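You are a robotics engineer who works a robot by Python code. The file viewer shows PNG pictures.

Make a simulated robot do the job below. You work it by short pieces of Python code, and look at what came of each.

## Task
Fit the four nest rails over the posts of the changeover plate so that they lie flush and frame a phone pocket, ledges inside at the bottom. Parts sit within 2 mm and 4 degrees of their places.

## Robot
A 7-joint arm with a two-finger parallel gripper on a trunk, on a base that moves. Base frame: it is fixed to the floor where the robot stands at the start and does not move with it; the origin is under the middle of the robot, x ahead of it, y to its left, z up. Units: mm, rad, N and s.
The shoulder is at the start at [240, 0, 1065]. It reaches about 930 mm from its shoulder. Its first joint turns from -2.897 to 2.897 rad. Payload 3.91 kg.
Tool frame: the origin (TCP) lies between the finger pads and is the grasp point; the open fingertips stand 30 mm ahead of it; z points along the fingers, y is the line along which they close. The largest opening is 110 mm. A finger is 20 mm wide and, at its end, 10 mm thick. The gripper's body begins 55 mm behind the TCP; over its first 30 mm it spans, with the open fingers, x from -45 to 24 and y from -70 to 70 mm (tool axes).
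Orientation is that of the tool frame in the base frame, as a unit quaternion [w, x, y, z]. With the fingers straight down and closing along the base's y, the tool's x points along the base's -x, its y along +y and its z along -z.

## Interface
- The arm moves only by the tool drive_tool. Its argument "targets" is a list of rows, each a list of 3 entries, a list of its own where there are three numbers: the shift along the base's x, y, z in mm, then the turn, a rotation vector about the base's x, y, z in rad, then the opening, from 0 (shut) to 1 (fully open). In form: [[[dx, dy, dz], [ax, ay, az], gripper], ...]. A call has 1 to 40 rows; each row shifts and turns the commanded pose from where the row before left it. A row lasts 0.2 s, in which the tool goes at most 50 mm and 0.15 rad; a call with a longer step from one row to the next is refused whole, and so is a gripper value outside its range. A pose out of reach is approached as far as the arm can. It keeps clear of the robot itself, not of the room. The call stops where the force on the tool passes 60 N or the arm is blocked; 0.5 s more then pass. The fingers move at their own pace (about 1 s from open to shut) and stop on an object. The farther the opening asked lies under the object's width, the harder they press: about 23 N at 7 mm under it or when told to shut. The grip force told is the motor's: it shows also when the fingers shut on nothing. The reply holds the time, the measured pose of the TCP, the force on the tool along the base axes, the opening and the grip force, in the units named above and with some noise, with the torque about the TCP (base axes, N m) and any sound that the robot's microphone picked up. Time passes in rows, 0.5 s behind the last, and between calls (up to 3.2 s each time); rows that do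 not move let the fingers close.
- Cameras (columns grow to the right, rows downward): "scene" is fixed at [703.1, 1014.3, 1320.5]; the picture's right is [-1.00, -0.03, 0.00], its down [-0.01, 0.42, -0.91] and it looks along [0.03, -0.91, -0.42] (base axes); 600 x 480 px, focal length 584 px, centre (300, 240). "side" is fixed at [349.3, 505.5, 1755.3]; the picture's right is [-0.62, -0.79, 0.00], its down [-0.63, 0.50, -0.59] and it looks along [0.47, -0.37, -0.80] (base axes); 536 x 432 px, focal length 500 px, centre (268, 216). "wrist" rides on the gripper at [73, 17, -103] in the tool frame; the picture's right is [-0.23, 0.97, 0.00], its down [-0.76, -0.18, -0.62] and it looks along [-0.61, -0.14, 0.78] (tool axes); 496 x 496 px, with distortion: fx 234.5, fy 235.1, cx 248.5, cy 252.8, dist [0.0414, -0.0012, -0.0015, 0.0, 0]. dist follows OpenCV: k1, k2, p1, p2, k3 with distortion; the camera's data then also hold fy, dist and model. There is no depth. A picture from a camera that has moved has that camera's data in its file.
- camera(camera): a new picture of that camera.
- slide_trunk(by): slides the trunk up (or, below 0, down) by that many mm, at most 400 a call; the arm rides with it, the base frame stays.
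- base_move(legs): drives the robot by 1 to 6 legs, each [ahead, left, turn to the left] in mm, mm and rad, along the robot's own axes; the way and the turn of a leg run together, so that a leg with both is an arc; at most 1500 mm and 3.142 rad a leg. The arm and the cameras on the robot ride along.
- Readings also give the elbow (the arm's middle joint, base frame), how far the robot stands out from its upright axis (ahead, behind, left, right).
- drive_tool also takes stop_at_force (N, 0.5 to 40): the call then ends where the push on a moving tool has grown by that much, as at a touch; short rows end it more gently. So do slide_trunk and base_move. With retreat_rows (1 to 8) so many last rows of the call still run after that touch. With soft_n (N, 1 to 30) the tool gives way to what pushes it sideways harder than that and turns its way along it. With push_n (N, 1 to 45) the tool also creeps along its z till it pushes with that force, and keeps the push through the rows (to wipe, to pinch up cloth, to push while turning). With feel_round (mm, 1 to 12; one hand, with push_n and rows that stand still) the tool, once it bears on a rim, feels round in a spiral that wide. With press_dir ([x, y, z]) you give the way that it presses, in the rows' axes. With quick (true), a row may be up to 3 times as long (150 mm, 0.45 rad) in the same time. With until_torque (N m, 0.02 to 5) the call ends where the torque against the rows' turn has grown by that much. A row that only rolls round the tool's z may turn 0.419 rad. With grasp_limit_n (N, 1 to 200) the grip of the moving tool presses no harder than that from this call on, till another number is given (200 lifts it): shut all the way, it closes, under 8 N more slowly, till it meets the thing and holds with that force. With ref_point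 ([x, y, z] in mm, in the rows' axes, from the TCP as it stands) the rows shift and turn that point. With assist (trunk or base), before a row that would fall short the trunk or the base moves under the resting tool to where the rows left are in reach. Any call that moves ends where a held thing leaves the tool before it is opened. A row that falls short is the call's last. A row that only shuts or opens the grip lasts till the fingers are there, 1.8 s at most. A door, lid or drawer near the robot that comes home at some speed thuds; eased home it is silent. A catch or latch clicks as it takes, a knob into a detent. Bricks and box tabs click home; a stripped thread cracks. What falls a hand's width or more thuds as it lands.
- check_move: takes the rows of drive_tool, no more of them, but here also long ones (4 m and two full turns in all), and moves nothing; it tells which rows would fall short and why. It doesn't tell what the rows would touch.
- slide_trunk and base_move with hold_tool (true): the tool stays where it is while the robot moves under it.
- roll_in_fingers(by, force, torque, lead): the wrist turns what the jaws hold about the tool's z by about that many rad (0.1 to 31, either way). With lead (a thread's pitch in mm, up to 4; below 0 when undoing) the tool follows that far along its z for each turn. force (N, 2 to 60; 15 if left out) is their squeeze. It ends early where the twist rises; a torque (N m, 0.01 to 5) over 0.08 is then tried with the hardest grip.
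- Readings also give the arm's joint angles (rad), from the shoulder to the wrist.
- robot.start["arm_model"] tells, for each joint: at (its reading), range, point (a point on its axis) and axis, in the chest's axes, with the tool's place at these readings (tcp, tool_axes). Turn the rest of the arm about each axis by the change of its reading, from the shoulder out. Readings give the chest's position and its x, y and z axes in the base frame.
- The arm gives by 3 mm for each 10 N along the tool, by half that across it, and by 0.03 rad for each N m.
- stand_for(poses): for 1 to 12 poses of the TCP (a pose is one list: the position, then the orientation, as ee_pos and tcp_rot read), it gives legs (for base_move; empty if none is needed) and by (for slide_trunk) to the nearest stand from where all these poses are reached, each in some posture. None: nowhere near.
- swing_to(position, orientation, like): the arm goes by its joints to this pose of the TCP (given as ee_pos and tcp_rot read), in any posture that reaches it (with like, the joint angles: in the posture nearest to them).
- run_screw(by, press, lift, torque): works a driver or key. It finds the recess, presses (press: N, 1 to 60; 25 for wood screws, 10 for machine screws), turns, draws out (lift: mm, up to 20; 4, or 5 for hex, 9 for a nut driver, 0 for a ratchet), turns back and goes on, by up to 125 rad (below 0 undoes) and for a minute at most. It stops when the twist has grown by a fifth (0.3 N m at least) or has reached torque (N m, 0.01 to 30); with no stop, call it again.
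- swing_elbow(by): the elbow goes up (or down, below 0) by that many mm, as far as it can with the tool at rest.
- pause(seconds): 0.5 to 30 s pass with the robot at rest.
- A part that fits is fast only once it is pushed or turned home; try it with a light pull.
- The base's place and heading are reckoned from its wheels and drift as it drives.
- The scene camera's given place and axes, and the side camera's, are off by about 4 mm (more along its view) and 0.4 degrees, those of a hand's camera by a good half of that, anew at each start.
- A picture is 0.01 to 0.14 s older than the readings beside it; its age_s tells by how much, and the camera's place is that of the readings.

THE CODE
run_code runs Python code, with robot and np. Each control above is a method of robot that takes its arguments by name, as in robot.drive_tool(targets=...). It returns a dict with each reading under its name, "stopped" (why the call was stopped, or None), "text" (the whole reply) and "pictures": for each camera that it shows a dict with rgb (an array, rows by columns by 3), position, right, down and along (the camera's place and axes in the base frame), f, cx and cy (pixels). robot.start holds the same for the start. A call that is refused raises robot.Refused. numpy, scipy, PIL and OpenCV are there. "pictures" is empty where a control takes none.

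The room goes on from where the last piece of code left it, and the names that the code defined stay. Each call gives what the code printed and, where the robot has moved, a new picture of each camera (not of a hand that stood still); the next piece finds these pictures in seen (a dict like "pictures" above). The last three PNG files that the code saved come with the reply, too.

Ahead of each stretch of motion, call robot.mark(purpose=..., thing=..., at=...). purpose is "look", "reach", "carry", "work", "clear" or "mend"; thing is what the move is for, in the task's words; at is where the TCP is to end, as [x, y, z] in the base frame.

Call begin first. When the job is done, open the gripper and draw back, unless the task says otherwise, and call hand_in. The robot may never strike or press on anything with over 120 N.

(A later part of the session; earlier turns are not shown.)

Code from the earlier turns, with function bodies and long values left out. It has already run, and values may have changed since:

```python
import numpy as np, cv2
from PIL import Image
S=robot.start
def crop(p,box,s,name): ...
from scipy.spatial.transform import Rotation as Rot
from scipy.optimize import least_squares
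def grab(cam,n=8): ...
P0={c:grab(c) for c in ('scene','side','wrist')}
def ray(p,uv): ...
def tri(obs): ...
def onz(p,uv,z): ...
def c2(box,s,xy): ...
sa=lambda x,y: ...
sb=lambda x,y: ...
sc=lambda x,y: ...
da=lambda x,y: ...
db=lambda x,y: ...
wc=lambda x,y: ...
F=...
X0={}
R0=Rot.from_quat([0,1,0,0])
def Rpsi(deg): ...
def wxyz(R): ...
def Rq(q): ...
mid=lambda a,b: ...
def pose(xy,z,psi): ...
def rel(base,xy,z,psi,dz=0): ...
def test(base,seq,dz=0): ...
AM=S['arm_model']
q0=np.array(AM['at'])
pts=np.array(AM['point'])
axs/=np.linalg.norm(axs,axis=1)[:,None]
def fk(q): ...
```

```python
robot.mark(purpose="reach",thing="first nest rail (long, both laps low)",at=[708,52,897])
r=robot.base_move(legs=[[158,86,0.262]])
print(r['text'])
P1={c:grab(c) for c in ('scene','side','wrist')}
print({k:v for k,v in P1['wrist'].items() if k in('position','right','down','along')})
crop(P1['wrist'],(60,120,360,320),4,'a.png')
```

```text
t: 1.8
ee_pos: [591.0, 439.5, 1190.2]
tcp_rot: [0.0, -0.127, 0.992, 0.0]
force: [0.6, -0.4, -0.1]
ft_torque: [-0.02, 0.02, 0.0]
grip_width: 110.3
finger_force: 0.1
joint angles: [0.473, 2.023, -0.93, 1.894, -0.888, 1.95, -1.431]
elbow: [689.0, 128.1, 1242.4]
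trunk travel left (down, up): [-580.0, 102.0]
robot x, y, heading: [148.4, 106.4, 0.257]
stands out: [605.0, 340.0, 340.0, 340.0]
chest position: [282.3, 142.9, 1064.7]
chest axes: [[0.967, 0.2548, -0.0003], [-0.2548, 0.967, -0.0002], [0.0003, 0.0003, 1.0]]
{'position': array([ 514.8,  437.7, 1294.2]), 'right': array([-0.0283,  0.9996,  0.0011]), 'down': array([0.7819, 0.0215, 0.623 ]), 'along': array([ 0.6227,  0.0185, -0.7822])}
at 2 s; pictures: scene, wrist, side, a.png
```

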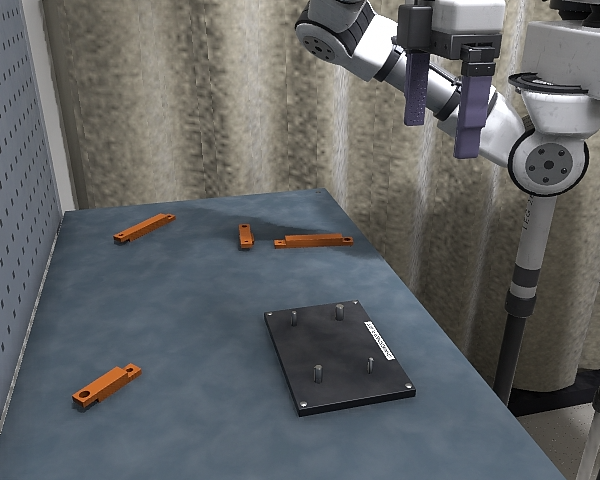

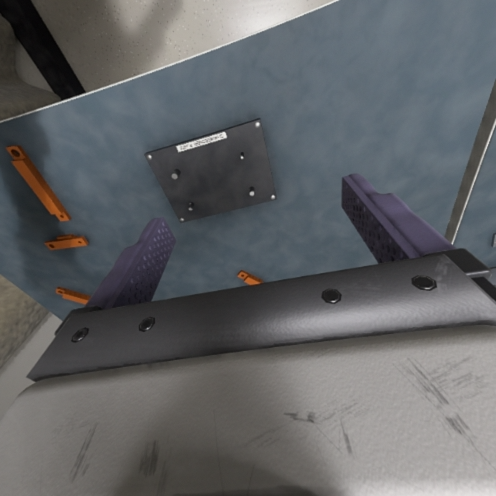

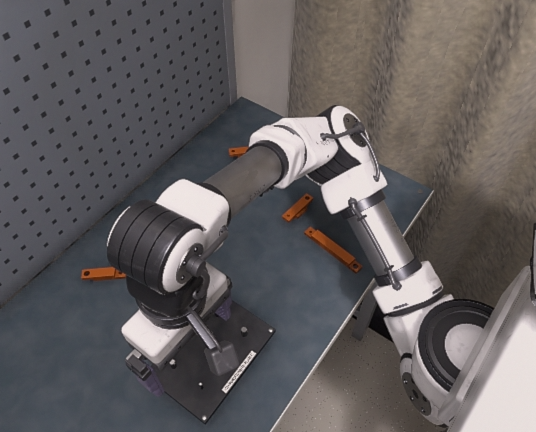

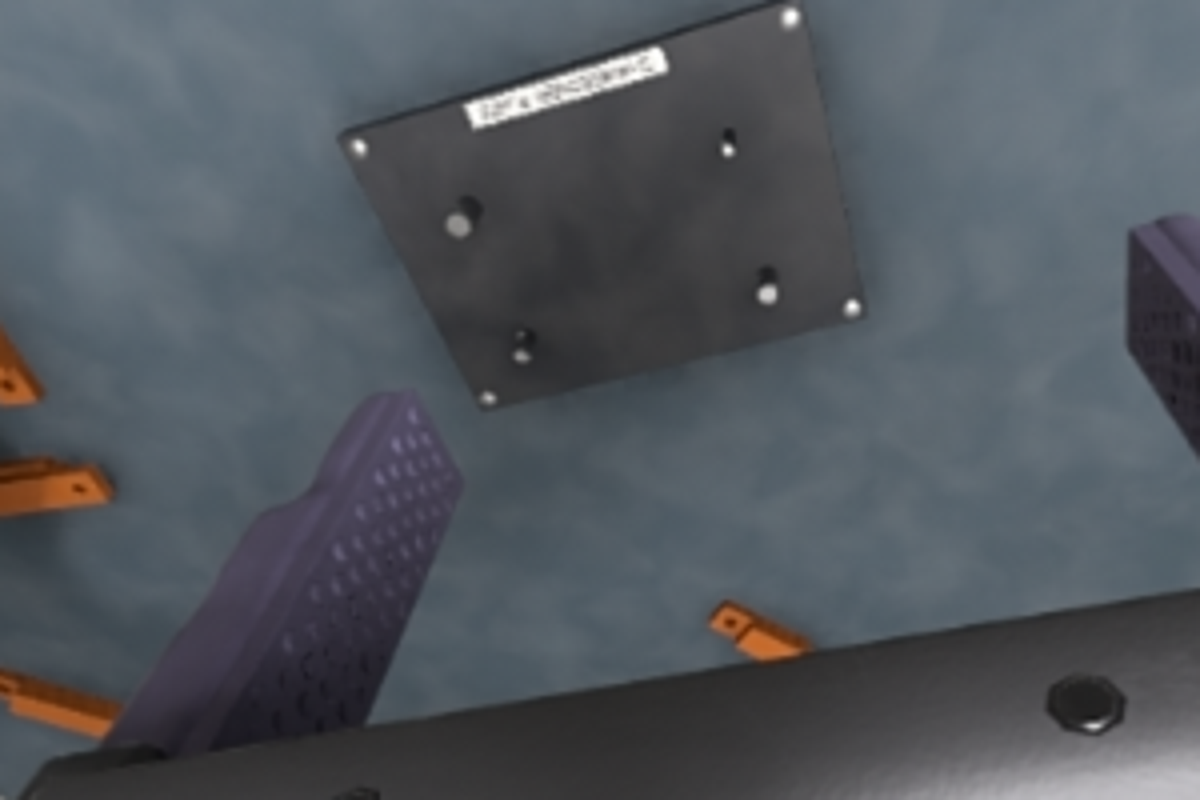

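```python
cmd=dict(p=np.array([590.3,439.7,1191.0]),R=Rpsi(14.65),psi=14.65,g=1.0)
LOG=[]
def brief(r):
    R=Rq(r['tcp_rot']); e=(R*cmd['R'].inv()).as_rotvec()
    print('t',r['t'],'stop',r['stopped'],'| ee',r['ee_pos'],'cmd',cmd['p'].round(1),'psi',round(cmd['psi'],2),'roterr',np.degrees(e).round(2),'| F',r['force'],'T',r['ft_torque'],'| w',r['grip_width'],r['finger_force'],'| q',r['joint angles'],'elbow',r['elbow'],'trunk',r['trunk travel left (down, up)'])
def path_rows(ctrl,psi=None,g=None,vmax=42,wmax=0.14,rot_span=(0,1),g_span=(0,1),nmin=1,ease=True):
    ctrl=np.array([cmd['p']]+[np.array(c,float) for c in ctrl]); psi=cmd['psi'] if psi is None else psi; g=cmd['g'] if g is None else g
    u=np.linspace(0,1,2001); B=ctrl[None].repeat(len(u),0)
    while B.shape[1]>1: B=B[:,:-1]*(1-u[:,None,None])+B[:,1:]*u[:,None,None]
    B=B[:,0]; s=np.r_[0,np.cumsum(np.linalg.norm(np.diff(B,axis=0),axis=1))]; f=s/s[-1] if s[-1]>1e-6 else u
    sp=lambda a:np.clip((f-a[0])/(a[1]-a[0]),0,1)
    A=np.radians(cmd['psi']+(psi-cmd['psi'])*sp(rot_span)); G=cmd['g']+(g-cmd['g'])*sp(g_span)
    T=np.r_[0,np.cumsum(np.maximum(np.maximum(np.diff(s)/vmax,np.abs(np.diff(A))/wmax),1e-9))]
    n=max(nmin,int(np.ceil(T[-1]+(1.0 if ease and T[-1]>1.5 else 0)))); w=np.ones(n)
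    if ease and T[-1]>1.5: w[0]=w[-1]=0.5
    t=np.r_[0,np.cumsum(w)]/w.sum()*T[-1]
    Pq=np.stack([np.interp(t,T,B[:,i]) for i in range(3)],1); Aq=np.interp(t,T,A); Gq=np.interp(t,T,G)
    return [[[float(x) for x in Pq[i+1]-Pq[i]],[0.,0.,float(Aq[i+1]-Aq[i])],float(Gq[i+1])] for i in range(n)]
def run(rows,**kw):
    r=robot.drive_tool(targets=rows,**kw)
    for d,a,g in rows:
        cmd['p']=cmd['p']+np.array(d); cmd['R']=Rot.from_rotvec(a)*cmd['R']; cmd['psi']+=np.degrees(a[2]); cmd['g']=g
    LOG.append((dict(cmd),r)); brief(r); return r
def snap(cams=('wrist',),n=8):
    out={c:grab(c,n) for c in cams}
    out['cmd']=dict(cmd); out['r']={k:v for k,v in LOG[-1][1].items() if k!='pictures'}; return out
m=mid('r1s','r1b')
robot.mark(purpose="reach",thing="first nest rail (long, both laps low)",at=[float(m[0]),float(m[1]),897])
rows=path_rows([[m[0],m[1]+40,1100],[m[0],m[1],950]],psi=-173.4,g=0.45,g_span=(0.5,0.8))
print(len(rows),robot.check_move(targets=rows)['text'])
if 'every row' in robot.check_move(targets=rows)['text']:
    r=run(rows); V2=snap(('wrist','scene','side'))
    crop(V2['wrist'],(120,60,380,320),4,'a.png')
```

```text
25 every row is in reach
t 7.4 stop None | ee [709.0, 51.9, 949.0] cmd [707.8  52.  950. ] psi -173.4 roterr [0.11 0.12 0.05] | F [-1.0, 0.0, -0.2] T [0.0, 0.01, 0.0] | w 49.7 0.0 | q [1.789, 1.869, -1.424, 2.292, -1.25, 1.482, 0.653] elbow [427.4, -172.7, 1175.2] trunk [-580.0, 102.0]
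at 7 s; pictures: scene, wrist, side, a.png
```

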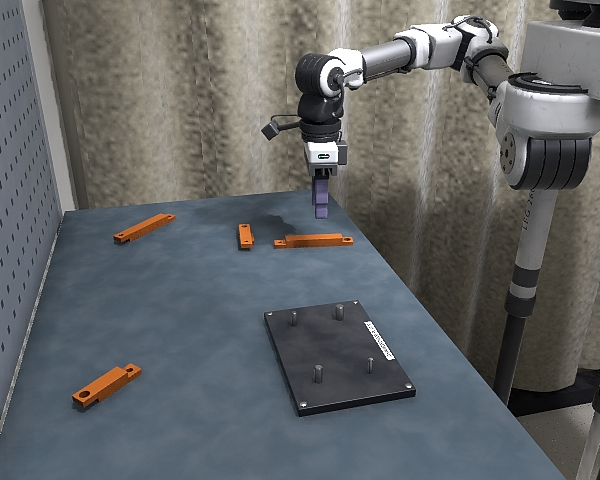

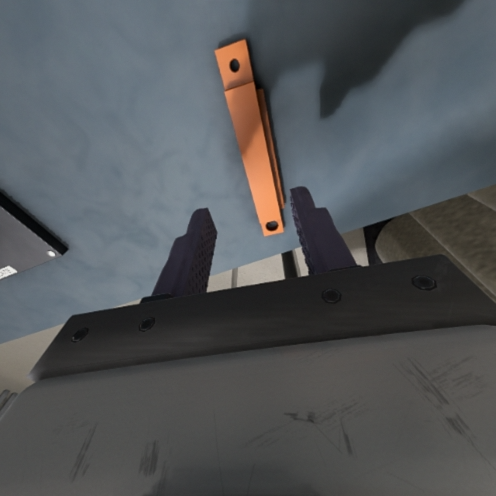

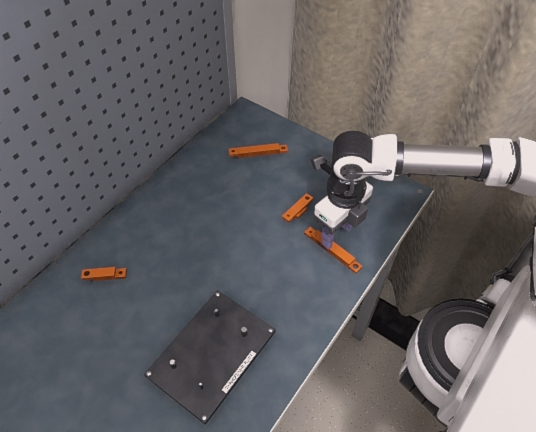

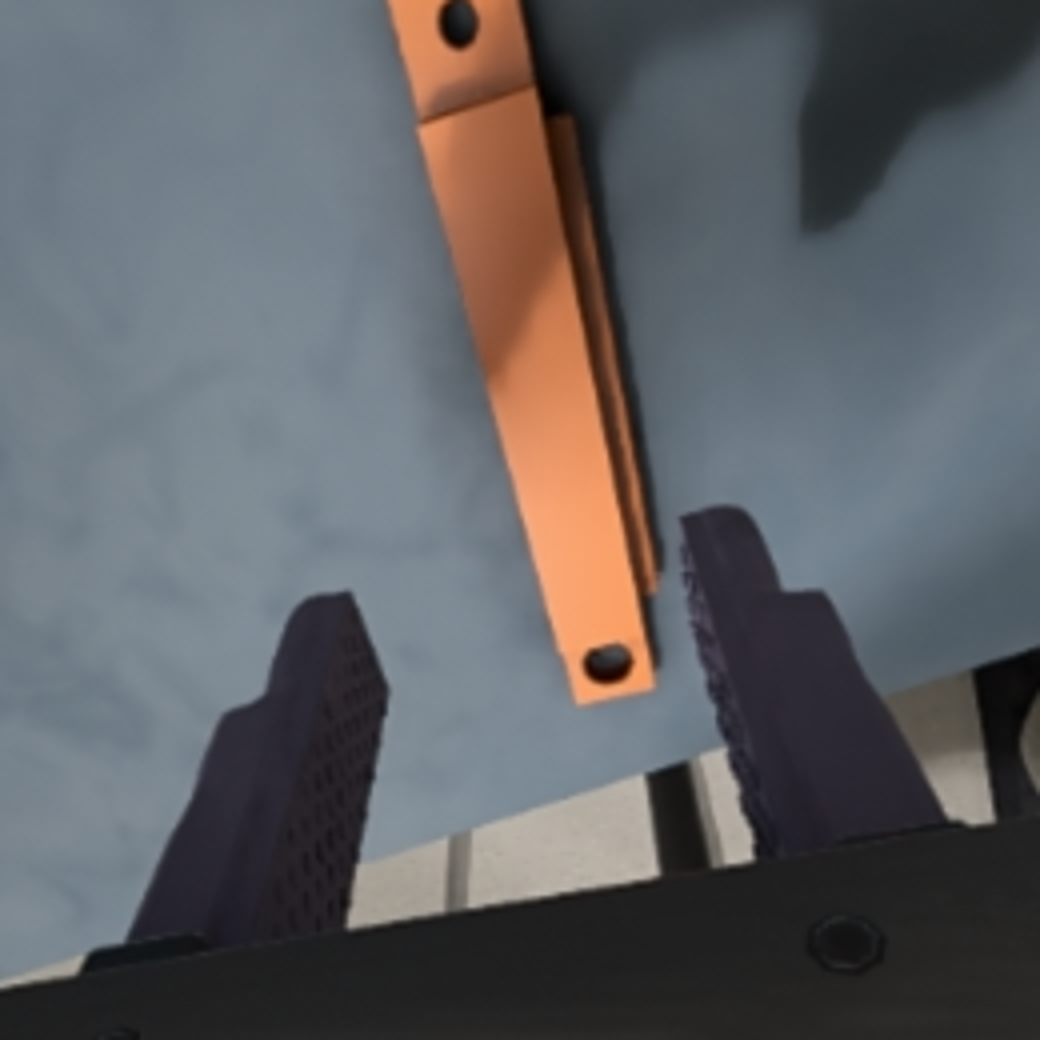

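```python
def camR(p): 
    M=np.array([p['right'],p['down'],p['along']]).T; U,_,Vt=np.linalg.svd(M); return U@Vt
for p,rr in ((P0['wrist'],S),(V2['wrist'],V2['r']),(LOG[-1][1]['pictures'].get('wrist'),V2['r']),(seen['wrist'],V2['r'])):
    if p is None: continue
    Rt=Rq(rr['tcp_rot']).as_matrix(); print(p['position'],(Rt.T@(p['position']-np.array(rr['ee_pos']))).round(1),(Rt.T@camR(p)).T.round(4).tolist())
def gcrop(p,box,s,name,gamma=1.0,pts=None,lines=None,grid=10):
    a=p['f32'] if 'f32' in p else p['rgb'].astype(np.float32)
    a=255*(np.clip(a,0,255)/255)**gamma
    W,H=(box[2]-box[0])*s,(box[3]-box[1])*s
    M=np.array([[1/s,0,box[0]+0.5/s-0.5],[0,1/s,box[1]+0.5/s-0.5]])
    im=cv2.warpAffine(a.astype(np.float32),M,(W,H),flags=cv2.INTER_CUBIC|cv2.WARP_INVERSE_MAP)
    im=np.ascontiguousarray(np.clip(im,0,255).astype(np.uint8))
    T=lambda uv:(int(round(((uv[0]-box[0])*s-.5)*16)),int(round(((uv[1]-box[1])*s-.5)*16)))
    if lines is not None:
        for L in lines:
            col=(0,255,0)
            if isinstance(L,tuple): L,col=L
            cv2.polylines(im,[np.array([T(x) for x in L],np.int32)],False,col,1,cv2.LINE_AA,4)
    if pts is not None:
        for x in pts: cv2.circle(im,T(x),24,(0,255,255),-1,cv2.LINE_AA,4)
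    if name: Image.fromarray(im).save(name)
    return im
gcrop(V2['wrist'],(200,30,290,110),12,'a.png',0.8)
gcrop(V2['wrist'],(180,175,330,250),10,'b.png',0.6)
Image.fromarray(np.hstack([gcrop(P1['wrist'],(135,205,195,265),12,None,.7),gcrop(P1['wrist'],(325,160,385,220),12,None,.7)])).save('c.png')
```

```text
[ 442.1  224.9 1293.1] [  72.9   15.8 -101.3] [[-0.2287, 0.9735, -0.0015], [-0.7604, -0.1796, -0.6242], [-0.6079, -0.1416, 0.7813]]
[ 782.5   43.1 1052.7] [  71.8   17.  -103.9] [[-0.2282, 0.9736, -0.0012], [-0.7613, -0.1792, -0.6231], [-0.6069, -0.1413, 0.7822]]
[ 782.5   43.1 1052.7] [  71.8   17.  -103.9] [[-0.2282, 0.9736, -0.0012], [-0.7613, -0.1792, -0.6231], [-0.6069, -0.1413, 0.7822]]
at 7 s; pictures: a.png, b.png, c.png
```

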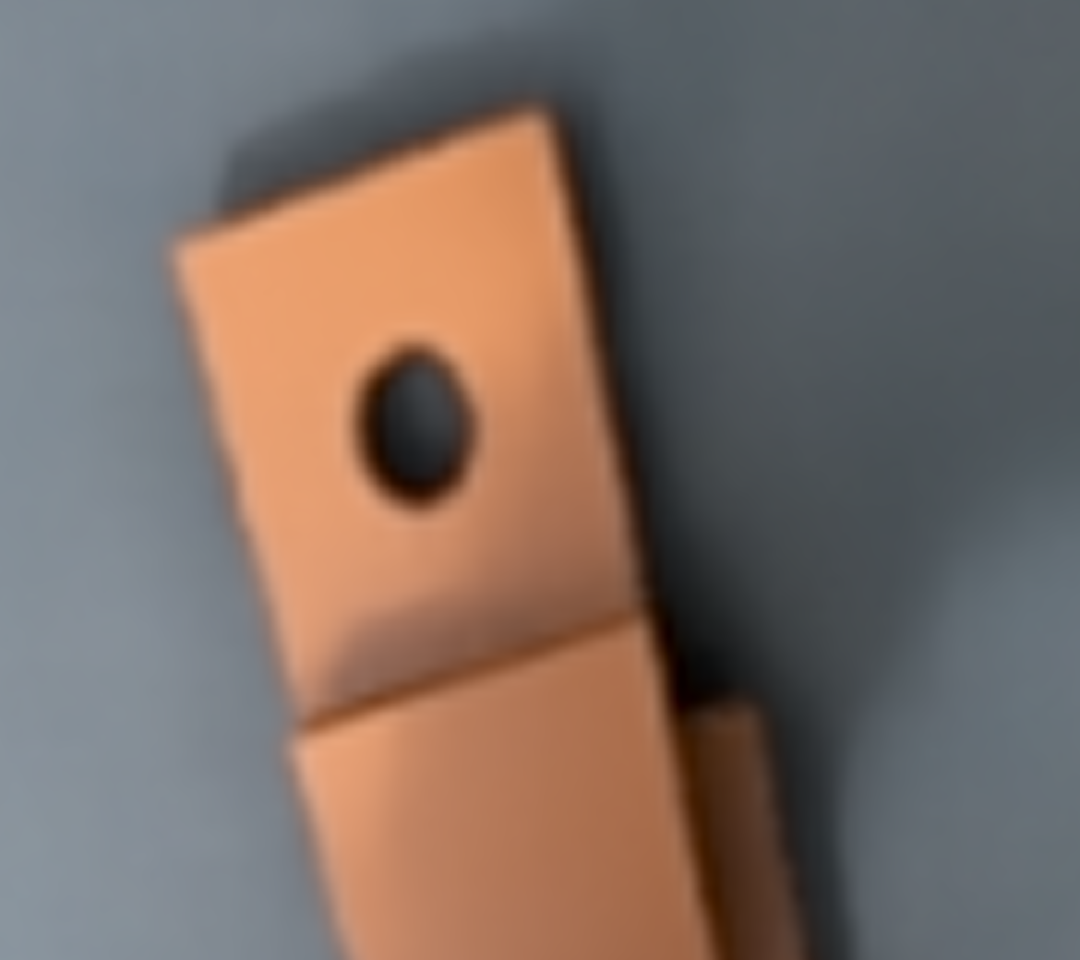

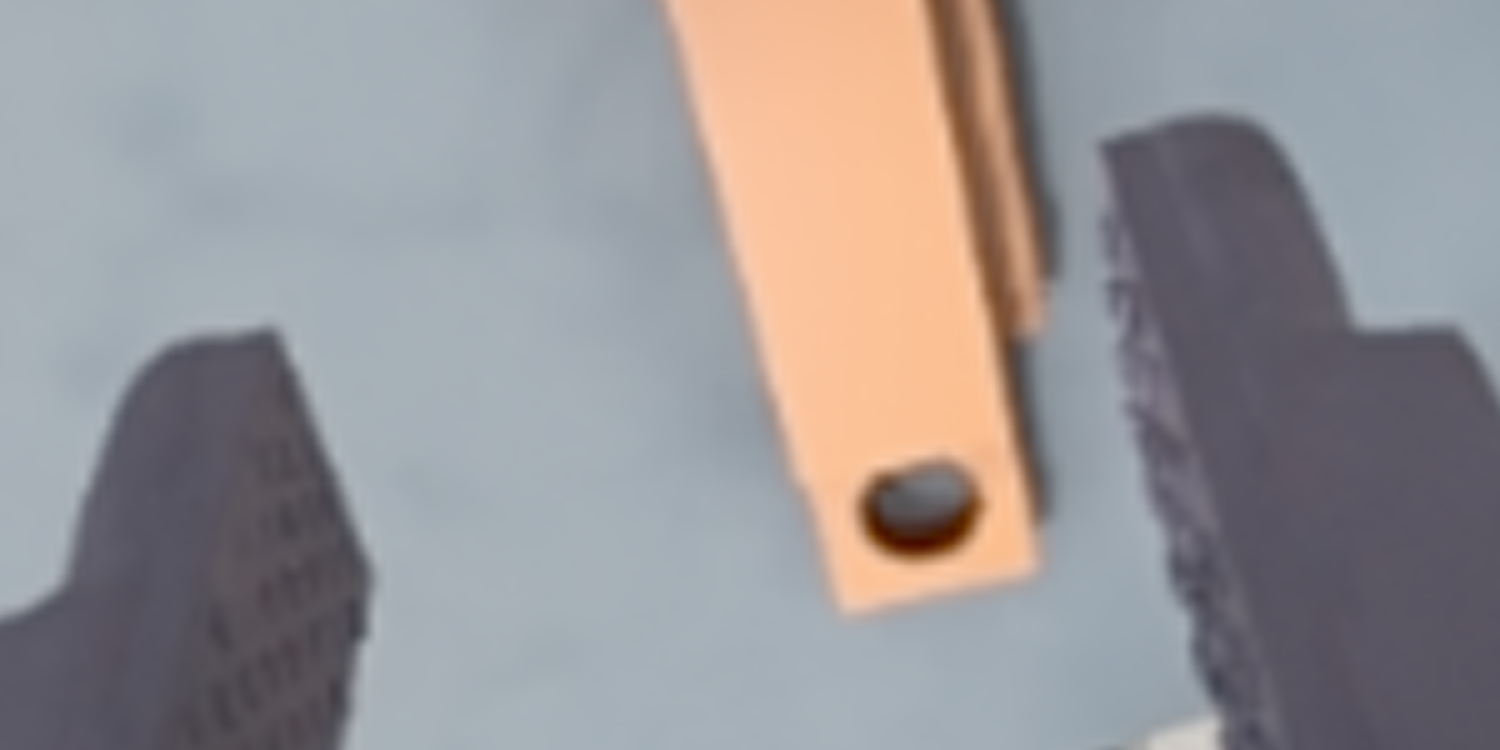

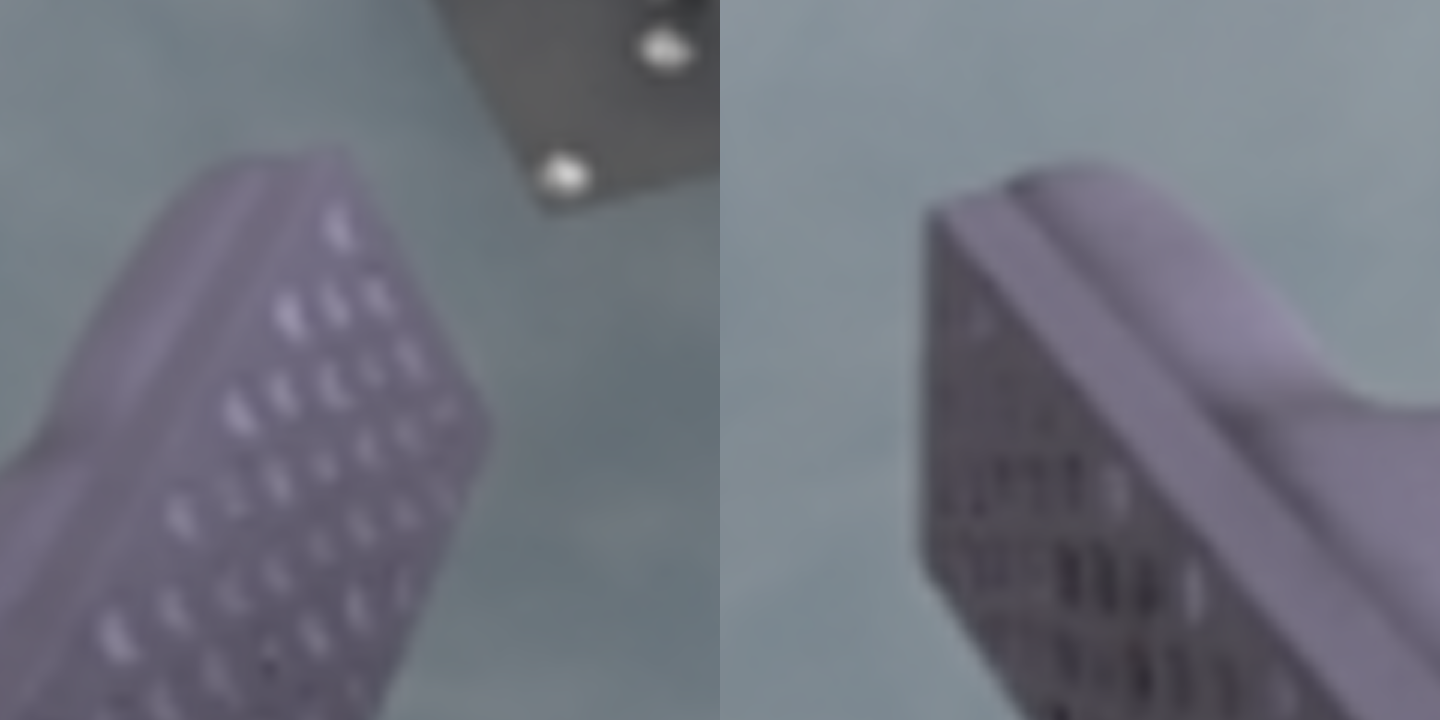

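```python
Kw=np.array([[234.5,0,248.5],[0,235.1,252.8],[0,0,1]]); Dw=np.array([0.0414,-0.0012,-0.0015,0,0])
M=np.array([[-0.2285,0.9735,-0.0013],[-0.7608,-0.1794,-0.6236],[-0.6074,-0.1414,0.7818]]).T; U,_,Vt=np.linalg.svd(M); Rc0=U@Vt; tc0=np.array([73.,17,-103])
def mk(pos,R): return dict(position=np.array(pos,float),right=R[:,0],down=R[:,1],along=R[:,2],f=234.5,fy=235.1,cx=248.5,cy=252.8,dist=Dw)
def proj(p,X):
    X=np.atleast_2d(X)-p['position']; x=X@p['right'];y=X@p['down'];z=X@p['along']; x=x/z;y=y/z
    if 'dist' in p:
        k1,k2,p1,p2,k3=p['dist']; r2=x*x+y*y; f=1+k1*r2+k2*r2*r2+k3*r2**3
        x,y=x*f+2*p1*x*y+p2*(r2+2*x*x), y*f+p1*(r2+2*y*y)+2*p2*x*y
    return np.stack([p['cx']+p['f']*x,p['cy']+p.get('fy',p['f'])*y],1)
ct=mk(tc0,Rc0)
FT=[((10,-55.15),(163.3,216.9)),((-10,-55.15),(176.3,240.8)),((10,55.15),(342.3,177.3)),((-10,55.15),(341.7,207.1)),((10,-24.85),(207.4,207.6)),((-10,-24.85),(217.3,232.5)),((10,24.85),(290.0,189.4))]
for a,uv in FT: print(a,onz(ct,uv,30).round(2))
def res(x): 
    c=mk(tc0+x[:3],Rot.from_rotvec(x[3:6]).as_matrix()@Rc0)
    return np.r_[np.concatenate([(proj(c,[a[0],a[1],30])[0]-uv)/0.3 for a,uv in FT]),x[:3]/2.5,x[3:6]/0.005]
s=least_squares(res,np.zeros(6)); print(s.x.round(4),s.fun.round(1))
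A_=lambda x,y:(200+x/12,30+y/12); B_=lambda x,y:(180+x/10,175+y/10)
p=V2['wrist']
for z in (866,868,870):
    pts_={k:onz(p,uv,z+dz) for k,(uv,dz) in dict(nl=(A_(172,243),0),nr=(A_(546,100),0),h=(A_(417,427),0),hl=(A_(358,427),0),hr=(A_(476,427),0),tl=(A_(292,742),8),tr=(A_(648,615),8),fl=(B_(843,615),0),fr=(B_(1042,572),0),H=(B_(921,505),0),Hl=(B_(860,512),0),Hr=(B_(983,497),0),ftl=(B_(797,484),8),ln=(A_(762,700),-4),lf=(B_(1046,330),-4)).items()}
    print(z,{k:v[:2].round(1).tolist() for k,v in pts_.items()})
    d=lambda a,b:np.linalg.norm(pts_[a]-pts_[b]).round(2)
    print(d('nl','nr'),d('tl','tr'),d('fl','fr'),d('h','H'),d('nl','fl'),d('nr','fr'),d('hl','hr'),d('Hl','Hr'))
```

```text
(10, -55.15) [ 10.85 -53.64  30.  ]
(-10, -55.15) [ -8.52 -53.42  30.  ]
(10, 55.15) [10.99 57.82 30.  ]
(-10, 55.15) [-8.31 57.84 30.  ]
(10, -24.85) [ 10.77 -23.89  30.  ]
(-10, -24.85) [ -8.4  -23.64  30.  ]
(10, 24.85) [10.82 27.95 30.  ]
[-8.5720e-01 -2.0521e+00  2.2636e+00  8.0000e-04 -8.7000e-03  8.0000e-04] [-1.7 -1.2 -0.4  2.   0.5 -1.4  0.   3.   3.  -2.7  3.5  1.8 -4.5 -1.
 -0.3 -0.8  0.9  0.2 -1.7  0.2]
866 {'nl': [788.6, 62.9], 'nr': [791.5, 43.9], 'h': [780.5, 51.9], 'hl': [780.9, 54.9], 'hr': [780.2, 48.9], 'tl': [769.2, 59.9], 'tr': [772.2, 41.0], 'fl': [652.3, 42.8], 'fr': [655.1, 23.6], 'H': [663.8, 34.6], 'Hl': [663.7, 40.3], 'Hr': [664.0, 28.9], 'ftl': [672.3, 45.8], 'ln': [767.2, 35.0], 'lf': [678.4, 22.4]}
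19.2 19.1 19.35 117.96 137.77 137.93 6.03 11.46
868 {'nl': [788.5, 62.7], 'nr': [791.4, 43.9], 'h': [780.5, 51.8], 'hl': [780.9, 54.8], 'hr': [780.2, 48.8], 'tl': [769.3, 59.7], 'tr': [772.3, 41.0], 'fl': [653.7, 42.8], 'fr': [656.4, 23.8], 'H': [665.1, 34.7], 'Hl': [665.0, 40.4], 'Hr': [665.3, 29.0], 'ftl': [673.6, 45.8], 'ln': [767.3, 35.1], 'lf': [679.5, 22.6]}
18.99 18.88 19.15 116.7 136.3 136.46 5.96 11.34
870 {'nl': [788.4, 62.5], 'nr': [791.3, 43.9], 'h': [780.6, 51.7], 'hl': [780.9, 54.6], 'hr': [780.2, 48.8], 'tl': [769.5, 59.5], 'tr': [772.4, 41.0], 'fl': [655.1, 42.8], 'fr': [657.8, 24.0], 'H': [666.4, 34.8], 'Hl': [666.3, 40.4], 'Hr': [666.6, 29.2], 'ftl': [674.8, 45.8], 'ln': [767.5, 35.2], 'lf': [680.6, 22.8]}
18.79 18.67 18.94 115.43 134.82 134.98 5.9 11.22
at 7 s; pictures: none, as the robot has not moved
```

```python
def tips(pos,psi,w):
    R=Rpsi(psi).as_matrix(); L=[]
    for s in (-1,1):
        L.append(np.array([pos+R@np.array([x,s*(w/2+t),30]) for x,t in ((10,0),(-10,0),(-10,10),(10,10),(10,0))]))
    return L
def tcp_of(p):
    R=camR(p)@Rc0.T; return p['position']-R@tc0,R
for V in (P0,P1,V2):
    t,R=tcp_of(V['wrist']); print(t.round(1),(Rot.from_matrix(R)*R0.inv()).as_euler('xyz',degrees=True).round(2))
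ims=[]
for V,psi,w,box in ((P0,0,110.3,(440,60,500,110)),(P1,14.8,110.3,(395,95,455,145)),(P1,14.8,110.3,(440,120,500,170)),(V2,-173.4,49.7,(290,180,350,230))):
    ims.append(gcrop(V['scene'],box,10,None,0.8,lines=[proj(V['scene'],L) for L in tips(tcp_of(V['wrist'])[0],psi,w)]))
Image.fromarray(np.vstack([np.hstack(ims[:2]),np.hstack(ims[2:])])).save('a.png')
ims=[]
for V,psi,w,box in ((P0,0,110.3,(305,275,365,335)),(V2,-173.4,49.7,(302,215,362,275))):
    ims.append(gcrop(V['side'],box,12,None,0.8,lines=[proj(V['side'],L) for L in tips(tcp_of(V['wrist'])[0],psi,w)]))
Image.fromarray(np.hstack(ims)).save('b.png')
gcrop(P1['wrist'],(0,135,110,255),9,'c.png',0.8)
```

```text
[ 515.2  207.9 1190.2] [ 0.   -0.04 -0.01]
[ 589.6  439.9 1191.1] [-0.    0.05 14.83]
[707.9  51.7 949.8] [-1.2000e-01 -7.0000e-02 -1.7333e+02]
at 7 s; pictures: a.png, b.png, c.png
```

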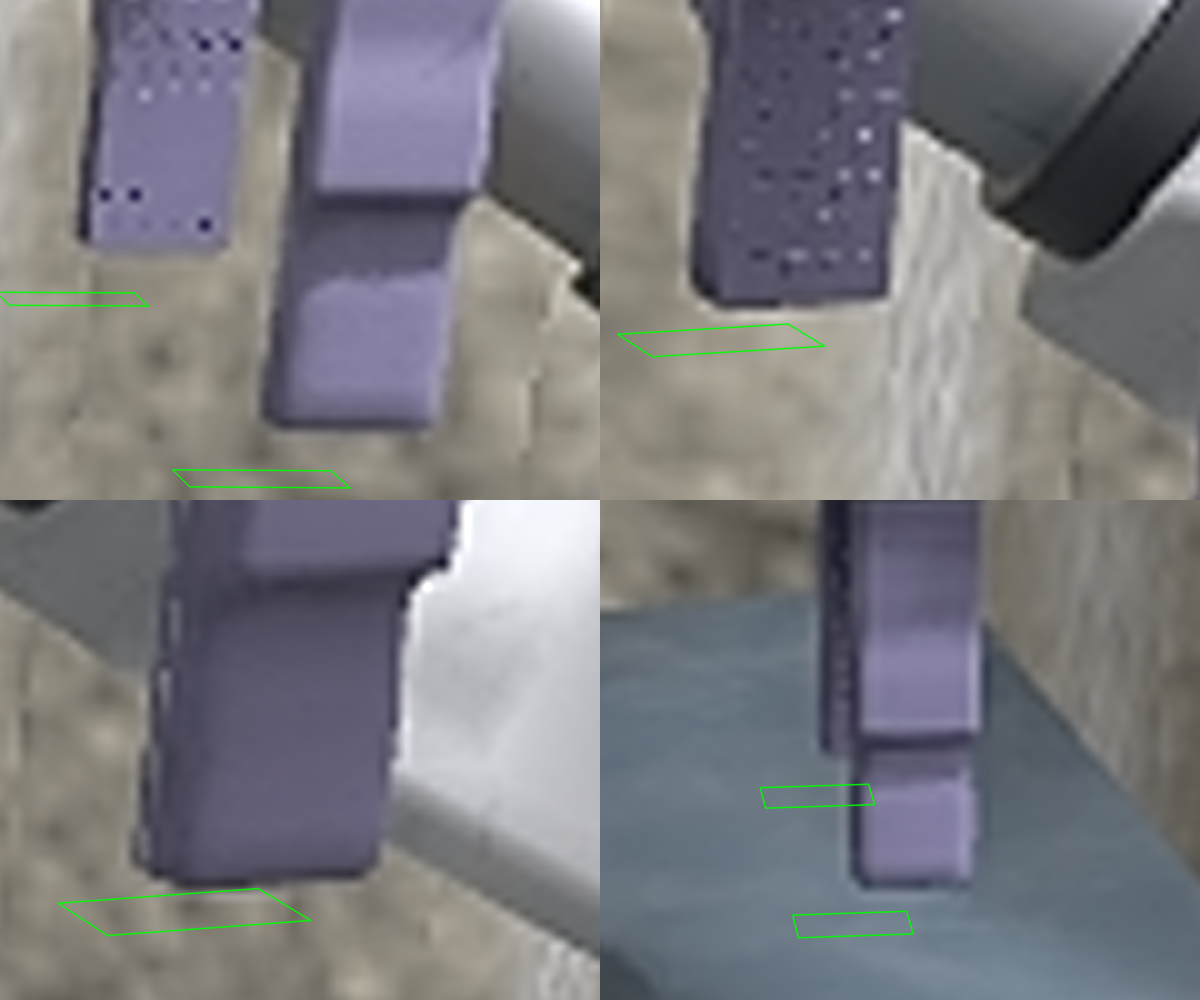

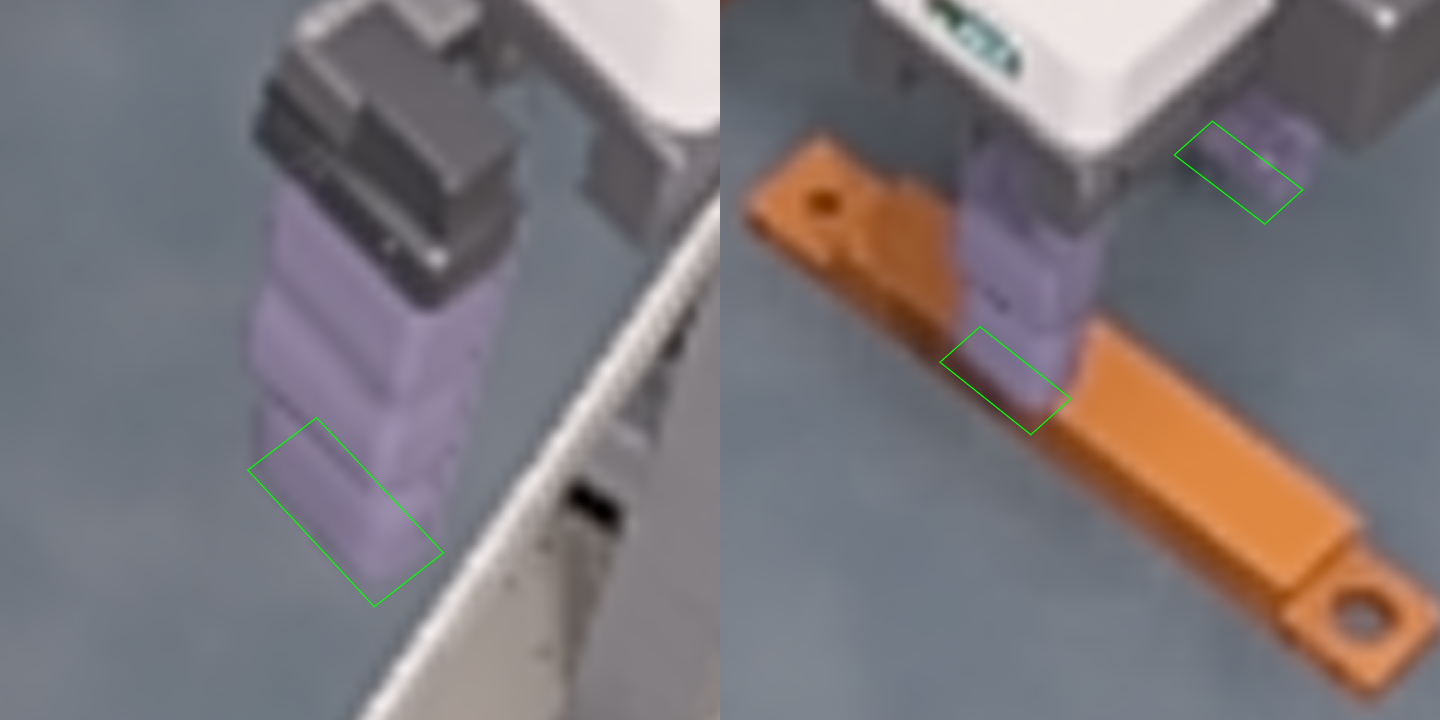

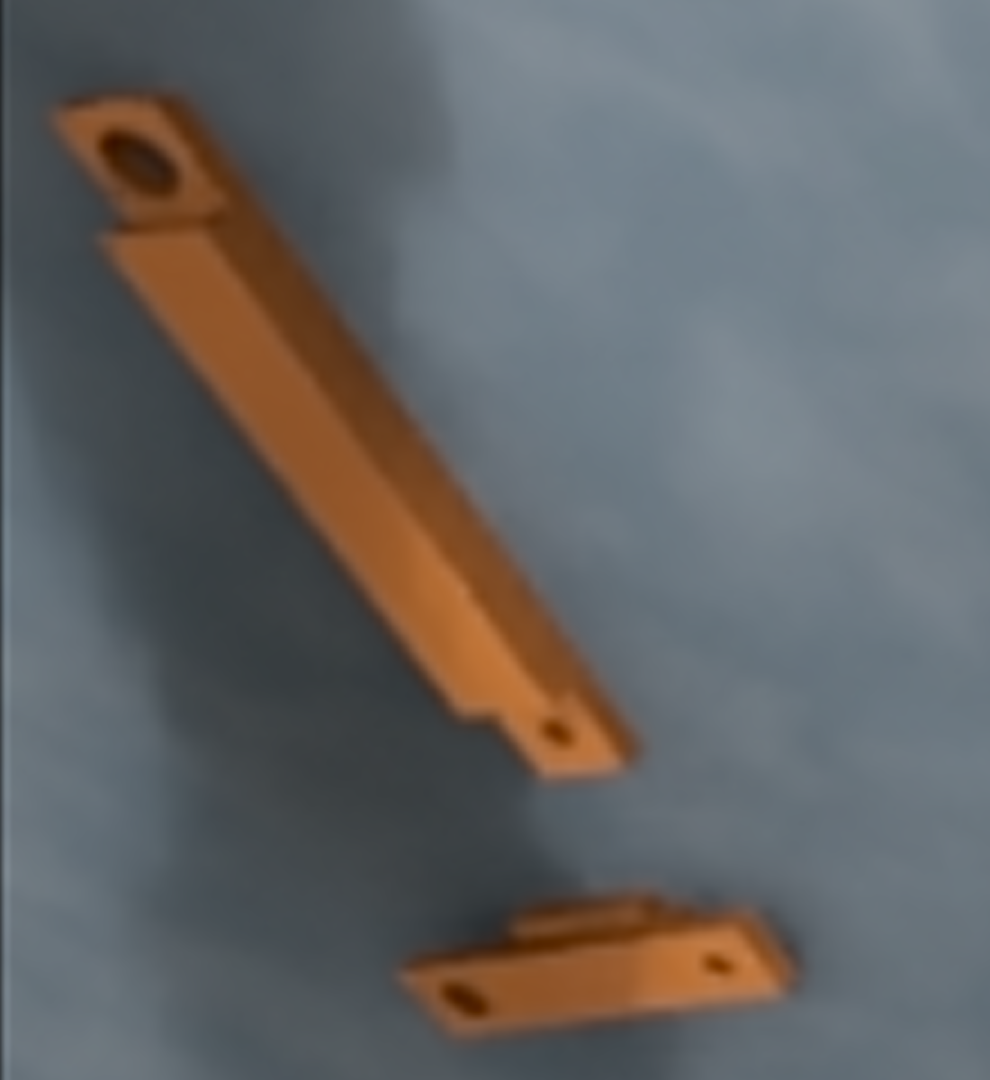

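```python
PAR={};PRI={}
def par(n,v,s=None):
    PAR[n]=np.atleast_1d(np.array(v,float)); PRI[n]=(PAR[n].copy(),np.broadcast_to(np.array(1e3 if s is None else s,float),PAR[n].shape).copy())
par('scene',np.zeros(6),[5,7,5,.007,.007,.007]); par('side',np.zeros(6),[5,5,7,.007,.007,.007]); par('wc',np.zeros(6),[2.5,2.5,3,.004,.004,.004])
par('zt',853); par('plate',[695,370,np.radians(16)]); par('ab',[66,122]); par('scr',[129,193,1.0],[10,10,1]); par('tp',10,2); par('hp',20,5); par('pd',[145,209])
par('W',20,3);par('H',16,3);par('e',10,3);par('lap',10.5,3);par('ledge',[6,4,14],[3,3,4]); par('fin',[9.8,1.0,30],[.5,1,.2])
par('R1',[720,43,np.radians(-171.6)]);par('R3',[845,35,np.radians(99.7)]);par('R2',[1040,-5,np.radians(-121.7)]);par('R4',[965,450,np.radians(-123)])
VIEWS={}
def addview(n,V,w,sig=(.3,.3,.3,.0007,.0007,.0007)):
    t,R=tcp_of(V['wrist']); VIEWS[n]=dict(t=t,R=R,w=w,V=V); par('v_'+n,np.zeros(6),sig)
addview('P0',P0,110.3,(3,3,.5,.001,.001,.005)); addview('P1',P1,110.3); addview('V2',V2,49.7)
def rv(x):
    return cv2.Rodrigues(np.array(x,float))[0]
def tool(Q,n): v=VIEWS[n];x=Q['v_'+n]; return v['t']+x[:3],rv(x[3:])@v['R']
def cam(Q,n):
    if n in('scene','side'):
        p=P0[n];R=rv(Q[n][3:])@camR(p); return dict(position=p['position']+Q[n][:3],right=R[:,0],down=R[:,1],along=R[:,2],f=p['f'],cx=p['cx'],cy=p['cy'])
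    t,R=tool(Q,n); x=Q['wc']; return mk(t+R@(tc0+x[:3]),R@rv(x[3:])@Rc0)
def Rz(a): c,s=np.cos(a),np.sin(a); return np.array([[c,-s,0],[s,c,0],[0,0,1]])
SG={'A':(-1,-1),'B':(1,-1),'C':(1,1),'D':(-1,1)}
def plate_pt(Q,l): x=Q['plate']; return np.array([x[0],x[1],Q['zt'][0]+Q['tp'][0]])+np.array(l)@Rz(x[2]).T
def post(k): return lambda Q:plate_pt(Q,[SG[k][0]*Q['ab'][0]/2,SG[k][1]*Q['ab'][1]/2,Q['hp'][0]])
def screw(k): return lambda Q:plate_pt(Q,[SG[k][0]*Q['scr'][0]/2,SG[k][1]*Q['scr'][1]/2,Q['scr'][2]])
def pcorner(k,top=1): return lambda Q:plate_pt(Q,[SG[k][0]*Q['pd'][0]/2,SG[k][1]*Q['pd'][1]/2,(top-1)*Q['tp'][0]])
RL={'R1':1,'R2':1,'R3':0,'R4':0}
def railpt(n,end,kind,v,h):
    def f(Q):
        L=Q['ab'][RL[n]]/2; u=end*(L+{'h':0,'e':Q['e'][0],'s':-Q['lap'][0],'l':-Q['ledge'][2]}[kind])
        l=[u,v*Q['W'][0]/2,h*Q['H'][0]] if kind!='l' else [u,Q['W'][0]/2+v*Q['ledge'][0],h*Q['ledge'][1]]
        x=Q[n]; return np.array([x[0],x[1],Q['zt'][0]])+Rz(x[2])@l
    return f
def fpt(n,sx,sy):
    def f(Q): t,R=tool(Q,n); return t+R@np.array([sx*Q['fin'][0],sy*(VIEWS[n]['w']/2+Q['fin'][1]),Q['fin'][2]])
    return f
OBS=[]
def ob(v,f,uv,s=0.35,name=''): OBS.append((v,f,np.array(uv,float),s,name))
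FN={'r1s':railpt('R1',-1,'h',0,.5),'r1b':railpt('R1',1,'h',0,.5),'r3b':railpt('R3',-1,'h',0,1),'r3s':railpt('R3',1,'h',0,1),'r2hi':railpt('R2',-1,'h',0,1),'r2lo':railpt('R2',1,'h',0,.5),'r4hi':railpt('R4',-1,'h',0,1),'r4lo':railpt('R4',1,'h',0,.5)}
for k in 'ABCD': FN[k]=post(k);FN['s'+k]=screw(k)
for k,v in F.items():
    for c,uv in zip(('scene','side','P0'),v):
        if uv is not None: ob(c,FN[k],uv,name=k)
w1=lambda x,y:(60+x/4,120+y/4); w2=lambda x,y:(x/9,135+y/9)
for k,uv in dict(sA=w1(358,147),sB=w1(488,398),sC=w1(852,307),sD=w1(790,17),A=w1(459,224),B=w1(522,355),C=w1(767,294),D=w1(728,150),r4lo=w1(731,622),r1b=w2(139,162),r1s=w2(556,732),r3b=w2(465,999),r3s=w2(718,964)).items(): ob('P1',FN[k],uv,name=k)
ob('V2',FN['r1s'],A_(417,427),.2);ob('V2',FN['r1b'],B_(921,505),.25)
for a,uv in (((-1,'e',-1,.5),A_(172,243)),((-1,'e',1,.5),A_(546,100)),((-1,'s',-1,1),A_(292,742)),((-1,'s',1,1),A_(648,615)),((1,'e',-1,.5),B_(843,615)),((1,'e',1,.5),B_(1042,572)),((1,'s',-1,1),B_(797,484)),((-1,'l',1,1),A_(762,700)),((1,'l',1,1),B_(1046,330))): ob('V2',railpt('R1',*a),uv,name=str(a))
for a,uv in (((1,'e',1,.5),w2(50,112)),((1,'s',1,1),w2(97,234)),((1,'s',-1,1),w2(206,230)),((-1,'s',1,1),w2(460,717)),((-1,'e',1,.5),w2(542,780))): ob('P1',railpt('R1',*a),uv,name=str(a))
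for a,uv in (((-1,'e',1,1),sc(175,447)),((-1,'e',-1,1),sc(264,501)),((-1,'e',-1,.5),sc(272,545)),((-1,'s',-1,0),sc(395,505)),((1,'s',1,1),sc(534,207)),((1,'s',-1,1),sc(622,257)),((1,'e',1,.5),sc(645,182)),((1,'e',-1,.5),sc(732,228)),((1,'e',-1,0),sc(737,268))): ob('scene',railpt('R4',*a),uv,name=str(a))
for k,t,uv in (('C',1,sb(354,778)),('C',0,sb(357,824)),('D',1,sb(1056,653)),('D',0,sb(1052,698)),('A',1,sb(707,119)),('B',1,sb(144,196))): ob('scene',pcorner(k,t),uv,name='pc'+k)
ob('side',FN['r1b'],(302+(1362-720)/12,215+614/12))
for n,sx,sy,uv in (('P1',1,-1,(163.3,216.9)),('P1',-1,-1,(176.3,240.8)),('P1',1,1,(342.3,177.3)),('P1',-1,1,(341.7,207.1)),('V2',1,-1,(207.4,207.6)),('V2',-1,-1,(217.3,232.5)),('V2',1,1,(290.0,189.4))): ob(n,fpt(n,sx,sy),uv,name='tip')
ob('scene',fpt('P0',-1,-1),(440+22.7,60+25.2),.5,'tip');ob('scene',fpt('P0',1,-1),(440+9.0,60+25.2),.5,'tip')
ob('scene',fpt('P1',-1,-1),(395+28.8,95+29.8),.5,'tip');ob('scene',fpt('P1',1,-1),(395+12.0,95+30.9),.5,'tip'); ob('scene',fpt('P1',1,1),(440+13.0,120+36.1),.5,'tip')
ob('scene',fpt('V2',1,-1),(290+22.5,180+26.0),.6,'tip');ob('scene',fpt('V2',1,1),(290+25.1,180+37.0),.6,'tip')
ob('side',fpt('V2',-1,1),(302+(1275-720)/12,215+205/12),.7,'tip');ob('side',fpt('V2',-1,-1),(302+(1078-720)/12,215+385/12),.7,'tip');ob('side',fpt('P0',-1,1),(305+438/12,275+540/12),.7,'tip')
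EOBS=[]
def solve(free=None,show=True,useobs=True,eobs=None):
    free=list(PAR) if free is None else free; idx=np.cumsum([0]+[len(PAR[k]) for k in free]); E=EOBS if eobs is None else eobs
    def un(x):
        Q=dict(PAR)
        for i,k in enumerate(free): Q[k]=x[idx[i]:idx[i+1]]
        return Q
    def rob(r): return np.sign(r)*np.sqrt(2*4*(np.sqrt(1+r*r/4)-1))
    def res(x):
        Q=un(x); C={}; out=[]
        def cc(v):
            if v not in C: C[v]=cam(Q,v)
            return C[v]
        if useobs:
            for v,f,uv,s,_ in OBS: out.append(rob((proj(cc(v),f(Q))[0]-uv)/s))
        for e in E: out.append(rob(e['res'](Q,cc(e['v']))))
        for k in free: out.append((Q[k]-PRI[k][0])/PRI[k][1])
        return np.concatenate(out)
    s=least_squares(res,np.concatenate([PAR[k] for k in free]),x_scale='jac',max_nfev=25,ftol=1e-5)
    PAR.update(un(s.x)); sd=np.sqrt(np.diag(np.linalg.inv(s.jac.T@s.jac)))
    if show:
        print('cost',round(2*s.cost,1),len(s.fun))
        for i,k in enumerate(free):
            if show is True or k in show: print(k,PAR[k].round(4 if len(PAR[k]) in(3,6) else 2).tolist(),'+-',sd[idx[i]:idx[i+1]].round(3).tolist())
    return s
s=solve()
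for v,f,uv,sg,nm in OBS:
    e=proj(cam(PAR,v),f(PAR))[0]-uv
    if np.abs(e).max()>0.7: print(v,nm,e.round(2))
print('V2 screw',proj(cam(PAR,'V2'),FN['sA'](PAR)))
```

```text
cost 1211.6 279
scene [-3.1773, 2.7966, 3.5032, 0.011, -0.0041, 0.0125] +- [1.682, 1.46, 1.082, 0.001, 0.001, 0.002]
side [-2.0216, 1.5253, 6.1176, 0.0015, 0.0041, 0.0071] +- [2.453, 2.594, 2.382, 0.003, 0.003, 0.002]
wc [0.028, -1.428, -1.3338, 0.0012, -0.0036, 0.0042] +- [0.377, 0.233, 0.528, 0.001, 0.002, 0.001]
zt [849.48] +- [0.719]
plate [686.479, 377.9394, 0.2907] +- [0.511, 0.384, 0.002]
ab [66.46, 124.6] +- [0.287, 0.333]
scr [131.337, 196.8372, 0.2774] +- [0.442, 0.494, 0.388]
tp [11.08] +- [0.416]
hp [22.22] +- [0.451]
pd [144.2, 211.09] +- [0.54, 0.852]
W [20.34] +- [0.183]
H [15.75] +- [0.37]
e [10.27] +- [0.127]
lap [10.38] +- [0.134]
ledge [5.1543, 7.9115, 16.0027] +- [0.229, 0.734, 0.194]
fin [9.5759, 1.2542, 30.0166] +- [0.103, 0.177, 0.199]
R1 [717.8563, 45.2438, -3.0004] +- [0.351, 0.318, 0.002]
R3 [845.5609, 35.9726, 1.7574] +- [0.563, 0.633, 0.009]
R2 [1044.2464, -3.0831, -2.0986] +- [0.933, 1.209, 0.009]
R4 [960.1967, 459.671, -2.1252] +- [0.929, 0.781, 0.005]
v_P0 [-2.1107, 1.7088, 0.5339, 0.0002, -0.0016, 0.0057] +- [0.702, 0.809, 0.378, 0.001, 0.001, 0.002]
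v_P1 [0.0009, -0.0968, -0.1487, -0.0002, 0.0005, -0.0003] +- [0.291, 0.292, 0.276, 0.001, 0.001, 0.001]
v_V2 [0.039, 0.0691, -0.0673, 0.0001, -0.0001, -0.0002] +- [0.292, 0.294, 0.286, 0.001, 0.001, 0.001]
P0 sA [0.24 0.78]
scene sB [-1.02  0.64]
side sB [-0.72 -0.2 ]
scene sC [-0.63  0.77]
scene A [ 2.06 -0.78]
side A [0.91 0.9 ]
P0 A [-0.23 -0.97]
scene B [ 2.56 -0.69]
side B [0.99 0.97]
P0 B [-0.31 -0.79]
scene C [ 2.89 -0.94]
side C [0.82 1.34]
scene D [ 2.28 -1.61]
side D [1.29 1.14]
P0 D [ 0.14 -1.14]
P1 A [-0.64 -1.44]
P1 B [-0.54 -1.2 ]
P1 C [ 0.12 -1.84]
P1 D [-0.19 -2.14]
scene tip [-14.21   0.04]
scene tip [12.89  0.1 ]
scene tip [-18.85   1.51]
scene tip [14.47 -0.65]
scene tip [17.15 -0.51]
scene tip [ 3.04 10.7 ]
scene tip [ -2.35 -11.51]
side tip [-10.1   -8.95]
V2 screw [[ 51.43189613 252.4225103 ]]
at 7 s; pictures: none, as the robot has not moved
```

```python
OBS[:]=[o for o in OBS if not(o[4]=='tip' and o[0] in('scene','side'))]
ob('scene',fpt('P0',1,-1),(440+22.7,60+25.2),.5,'tip');ob('scene',fpt('P0',-1,-1),(440+9.0,60+25.2),.5,'tip')
ob('scene',fpt('P1',1,-1),(395+28.8,95+29.8),.5,'tip');ob('scene',fpt('P1',-1,-1),(395+12.0,95+30.9),.5,'tip'); ob('scene',fpt('P1',-1,1),(440+13.0,120+36.1),.5,'tip')
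ob('scene',fpt('V2',1,1),(290+22.5,180+26.0),.6,'tip');ob('scene',fpt('V2',1,-1),(290+25.1,180+37.0),.6,'tip')
ob('side',fpt('V2',-1,1),(302+(1275-720)/12,215+205/12),.7,'tip');ob('side',fpt('V2',-1,-1),(302+(1078-720)/12,215+385/12),.7,'tip');ob('side',fpt('P0',1,1),(305+438/12,275+540/12),.7,'tip')
par('poff',[4,0],5)
def screw(k): return lambda Q:plate_pt(Q,[Q['poff'][0]+SG[k][0]*Q['scr'][0]/2,Q['poff'][1]+SG[k][1]*Q['scr'][1]/2,Q['scr'][2]])
def pcorner(k,top=1): return lambda Q:plate_pt(Q,[Q['poff'][0]+SG[k][0]*Q['pd'][0]/2,Q['poff'][1]+SG[k][1]*Q['pd'][1]/2,(top-1)*Q['tp'][0]])
for k in 'ABCD': FN['s'+k]=screw(k)
OBS[:]=[(o[0],FN[o[4]])+o[2:] if o[4] in('sA','sB','sC','sD') else o for o in OBS if not o[4].startswith('pc')]
for k,t,uv in (('C',1,sb(354,778)),('C',0,sb(357,824)),('D',1,sb(1056,653)),('D',0,sb(1052,698)),('A',1,sb(707,119)),('B',1,sb(144,196))): ob('scene',pcorner(k,t),uv,name='pc'+k)
s=solve()
def outl(th=.7):
    for v,f,uv,sg,nm in OBS:
        e=proj(cam(PAR,v),f(PAR))[0]-uv
        if np.abs(e).max()>th: print(v,nm,e.round(2))
outl()
gcrop(P0['scene'],(228,218,268,258),22,'a.png',0.7)
gcrop(V2['wrist'],(215,75,305,245),7,'b.png',0.7)
gcrop(P1['side'],(275,188,320,228),22,'c.png',0.7)
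```

```text
cost 74.0 281
scene [-0.4636, 0.5353, 1.2444, 0.0099, -0.0003, 0.0113] +- [1.171, 1.384, 0.988, 0.001, 0.001, 0.001]
side [-2.0626, 2.4077, 2.4551, 0.0004, 0.0022, 0.0054] +- [1.851, 2.052, 1.997, 0.002, 0.002, 0.002]
wc [-0.1822, -1.4041, -0.8771, 0.0016, -0.0036, 0.0044] +- [0.348, 0.223, 0.473, 0.001, 0.001, 0.001]
zt [849.23] +- [0.653]
plate [690.046, 378.0823, 0.2877] +- [0.434, 0.388, 0.002]
ab [66.57, 124.53] +- [0.244, 0.306]
scr [130.5894, 196.1279, 0.8882] +- [0.393, 0.463, 0.364]
tp [11.24] +- [0.409]
hp [21.25] +- [0.408]
pd [143.92, 209.69] +- [0.493, 0.788]
W [20.31] +- [0.181]
H [15.77] +- [0.361]
e [10.19] +- [0.121]
lap [10.42] +- [0.13]
ledge [5.1395, 7.875, 16.0253] +- [0.228, 0.729, 0.191]
fin [9.7303, 1.1065, 30.008] +- [0.094, 0.162, 0.199]
R1 [717.8266, 45.2953, -3.0005] +- [0.338, 0.316, 0.002]
R3 [845.2812, 35.9691, 1.7568] +- [0.546, 0.616, 0.009]
R2 [1043.0472, -2.9139, -2.0966] +- [0.864, 1.148, 0.009]
R4 [959.2919, 459.2829, -2.122] +- [0.874, 0.743, 0.005]
v_P0 [-0.9252, 2.0683, 0.5096, 0.0003, -0.0004, 0.0037] +- [0.543, 0.718, 0.368, 0.001, 0.001, 0.002]
v_P1 [-0.1173, -0.1251, -0.0382, -0.0, 0.0001, -0.0004] +- [0.285, 0.291, 0.273, 0.001, 0.001, 0.001]
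v_V2 [0.1356, 0.0948, -0.1542, 0.0, -0.0001, -0.0001] +- [0.287, 0.293, 0.284, 0.001, 0.001, 0.001]
poff [-4.33, 0.34] +- [0.21, 0.265]
at 7 s; pictures: a.png, b.png, c.png
```

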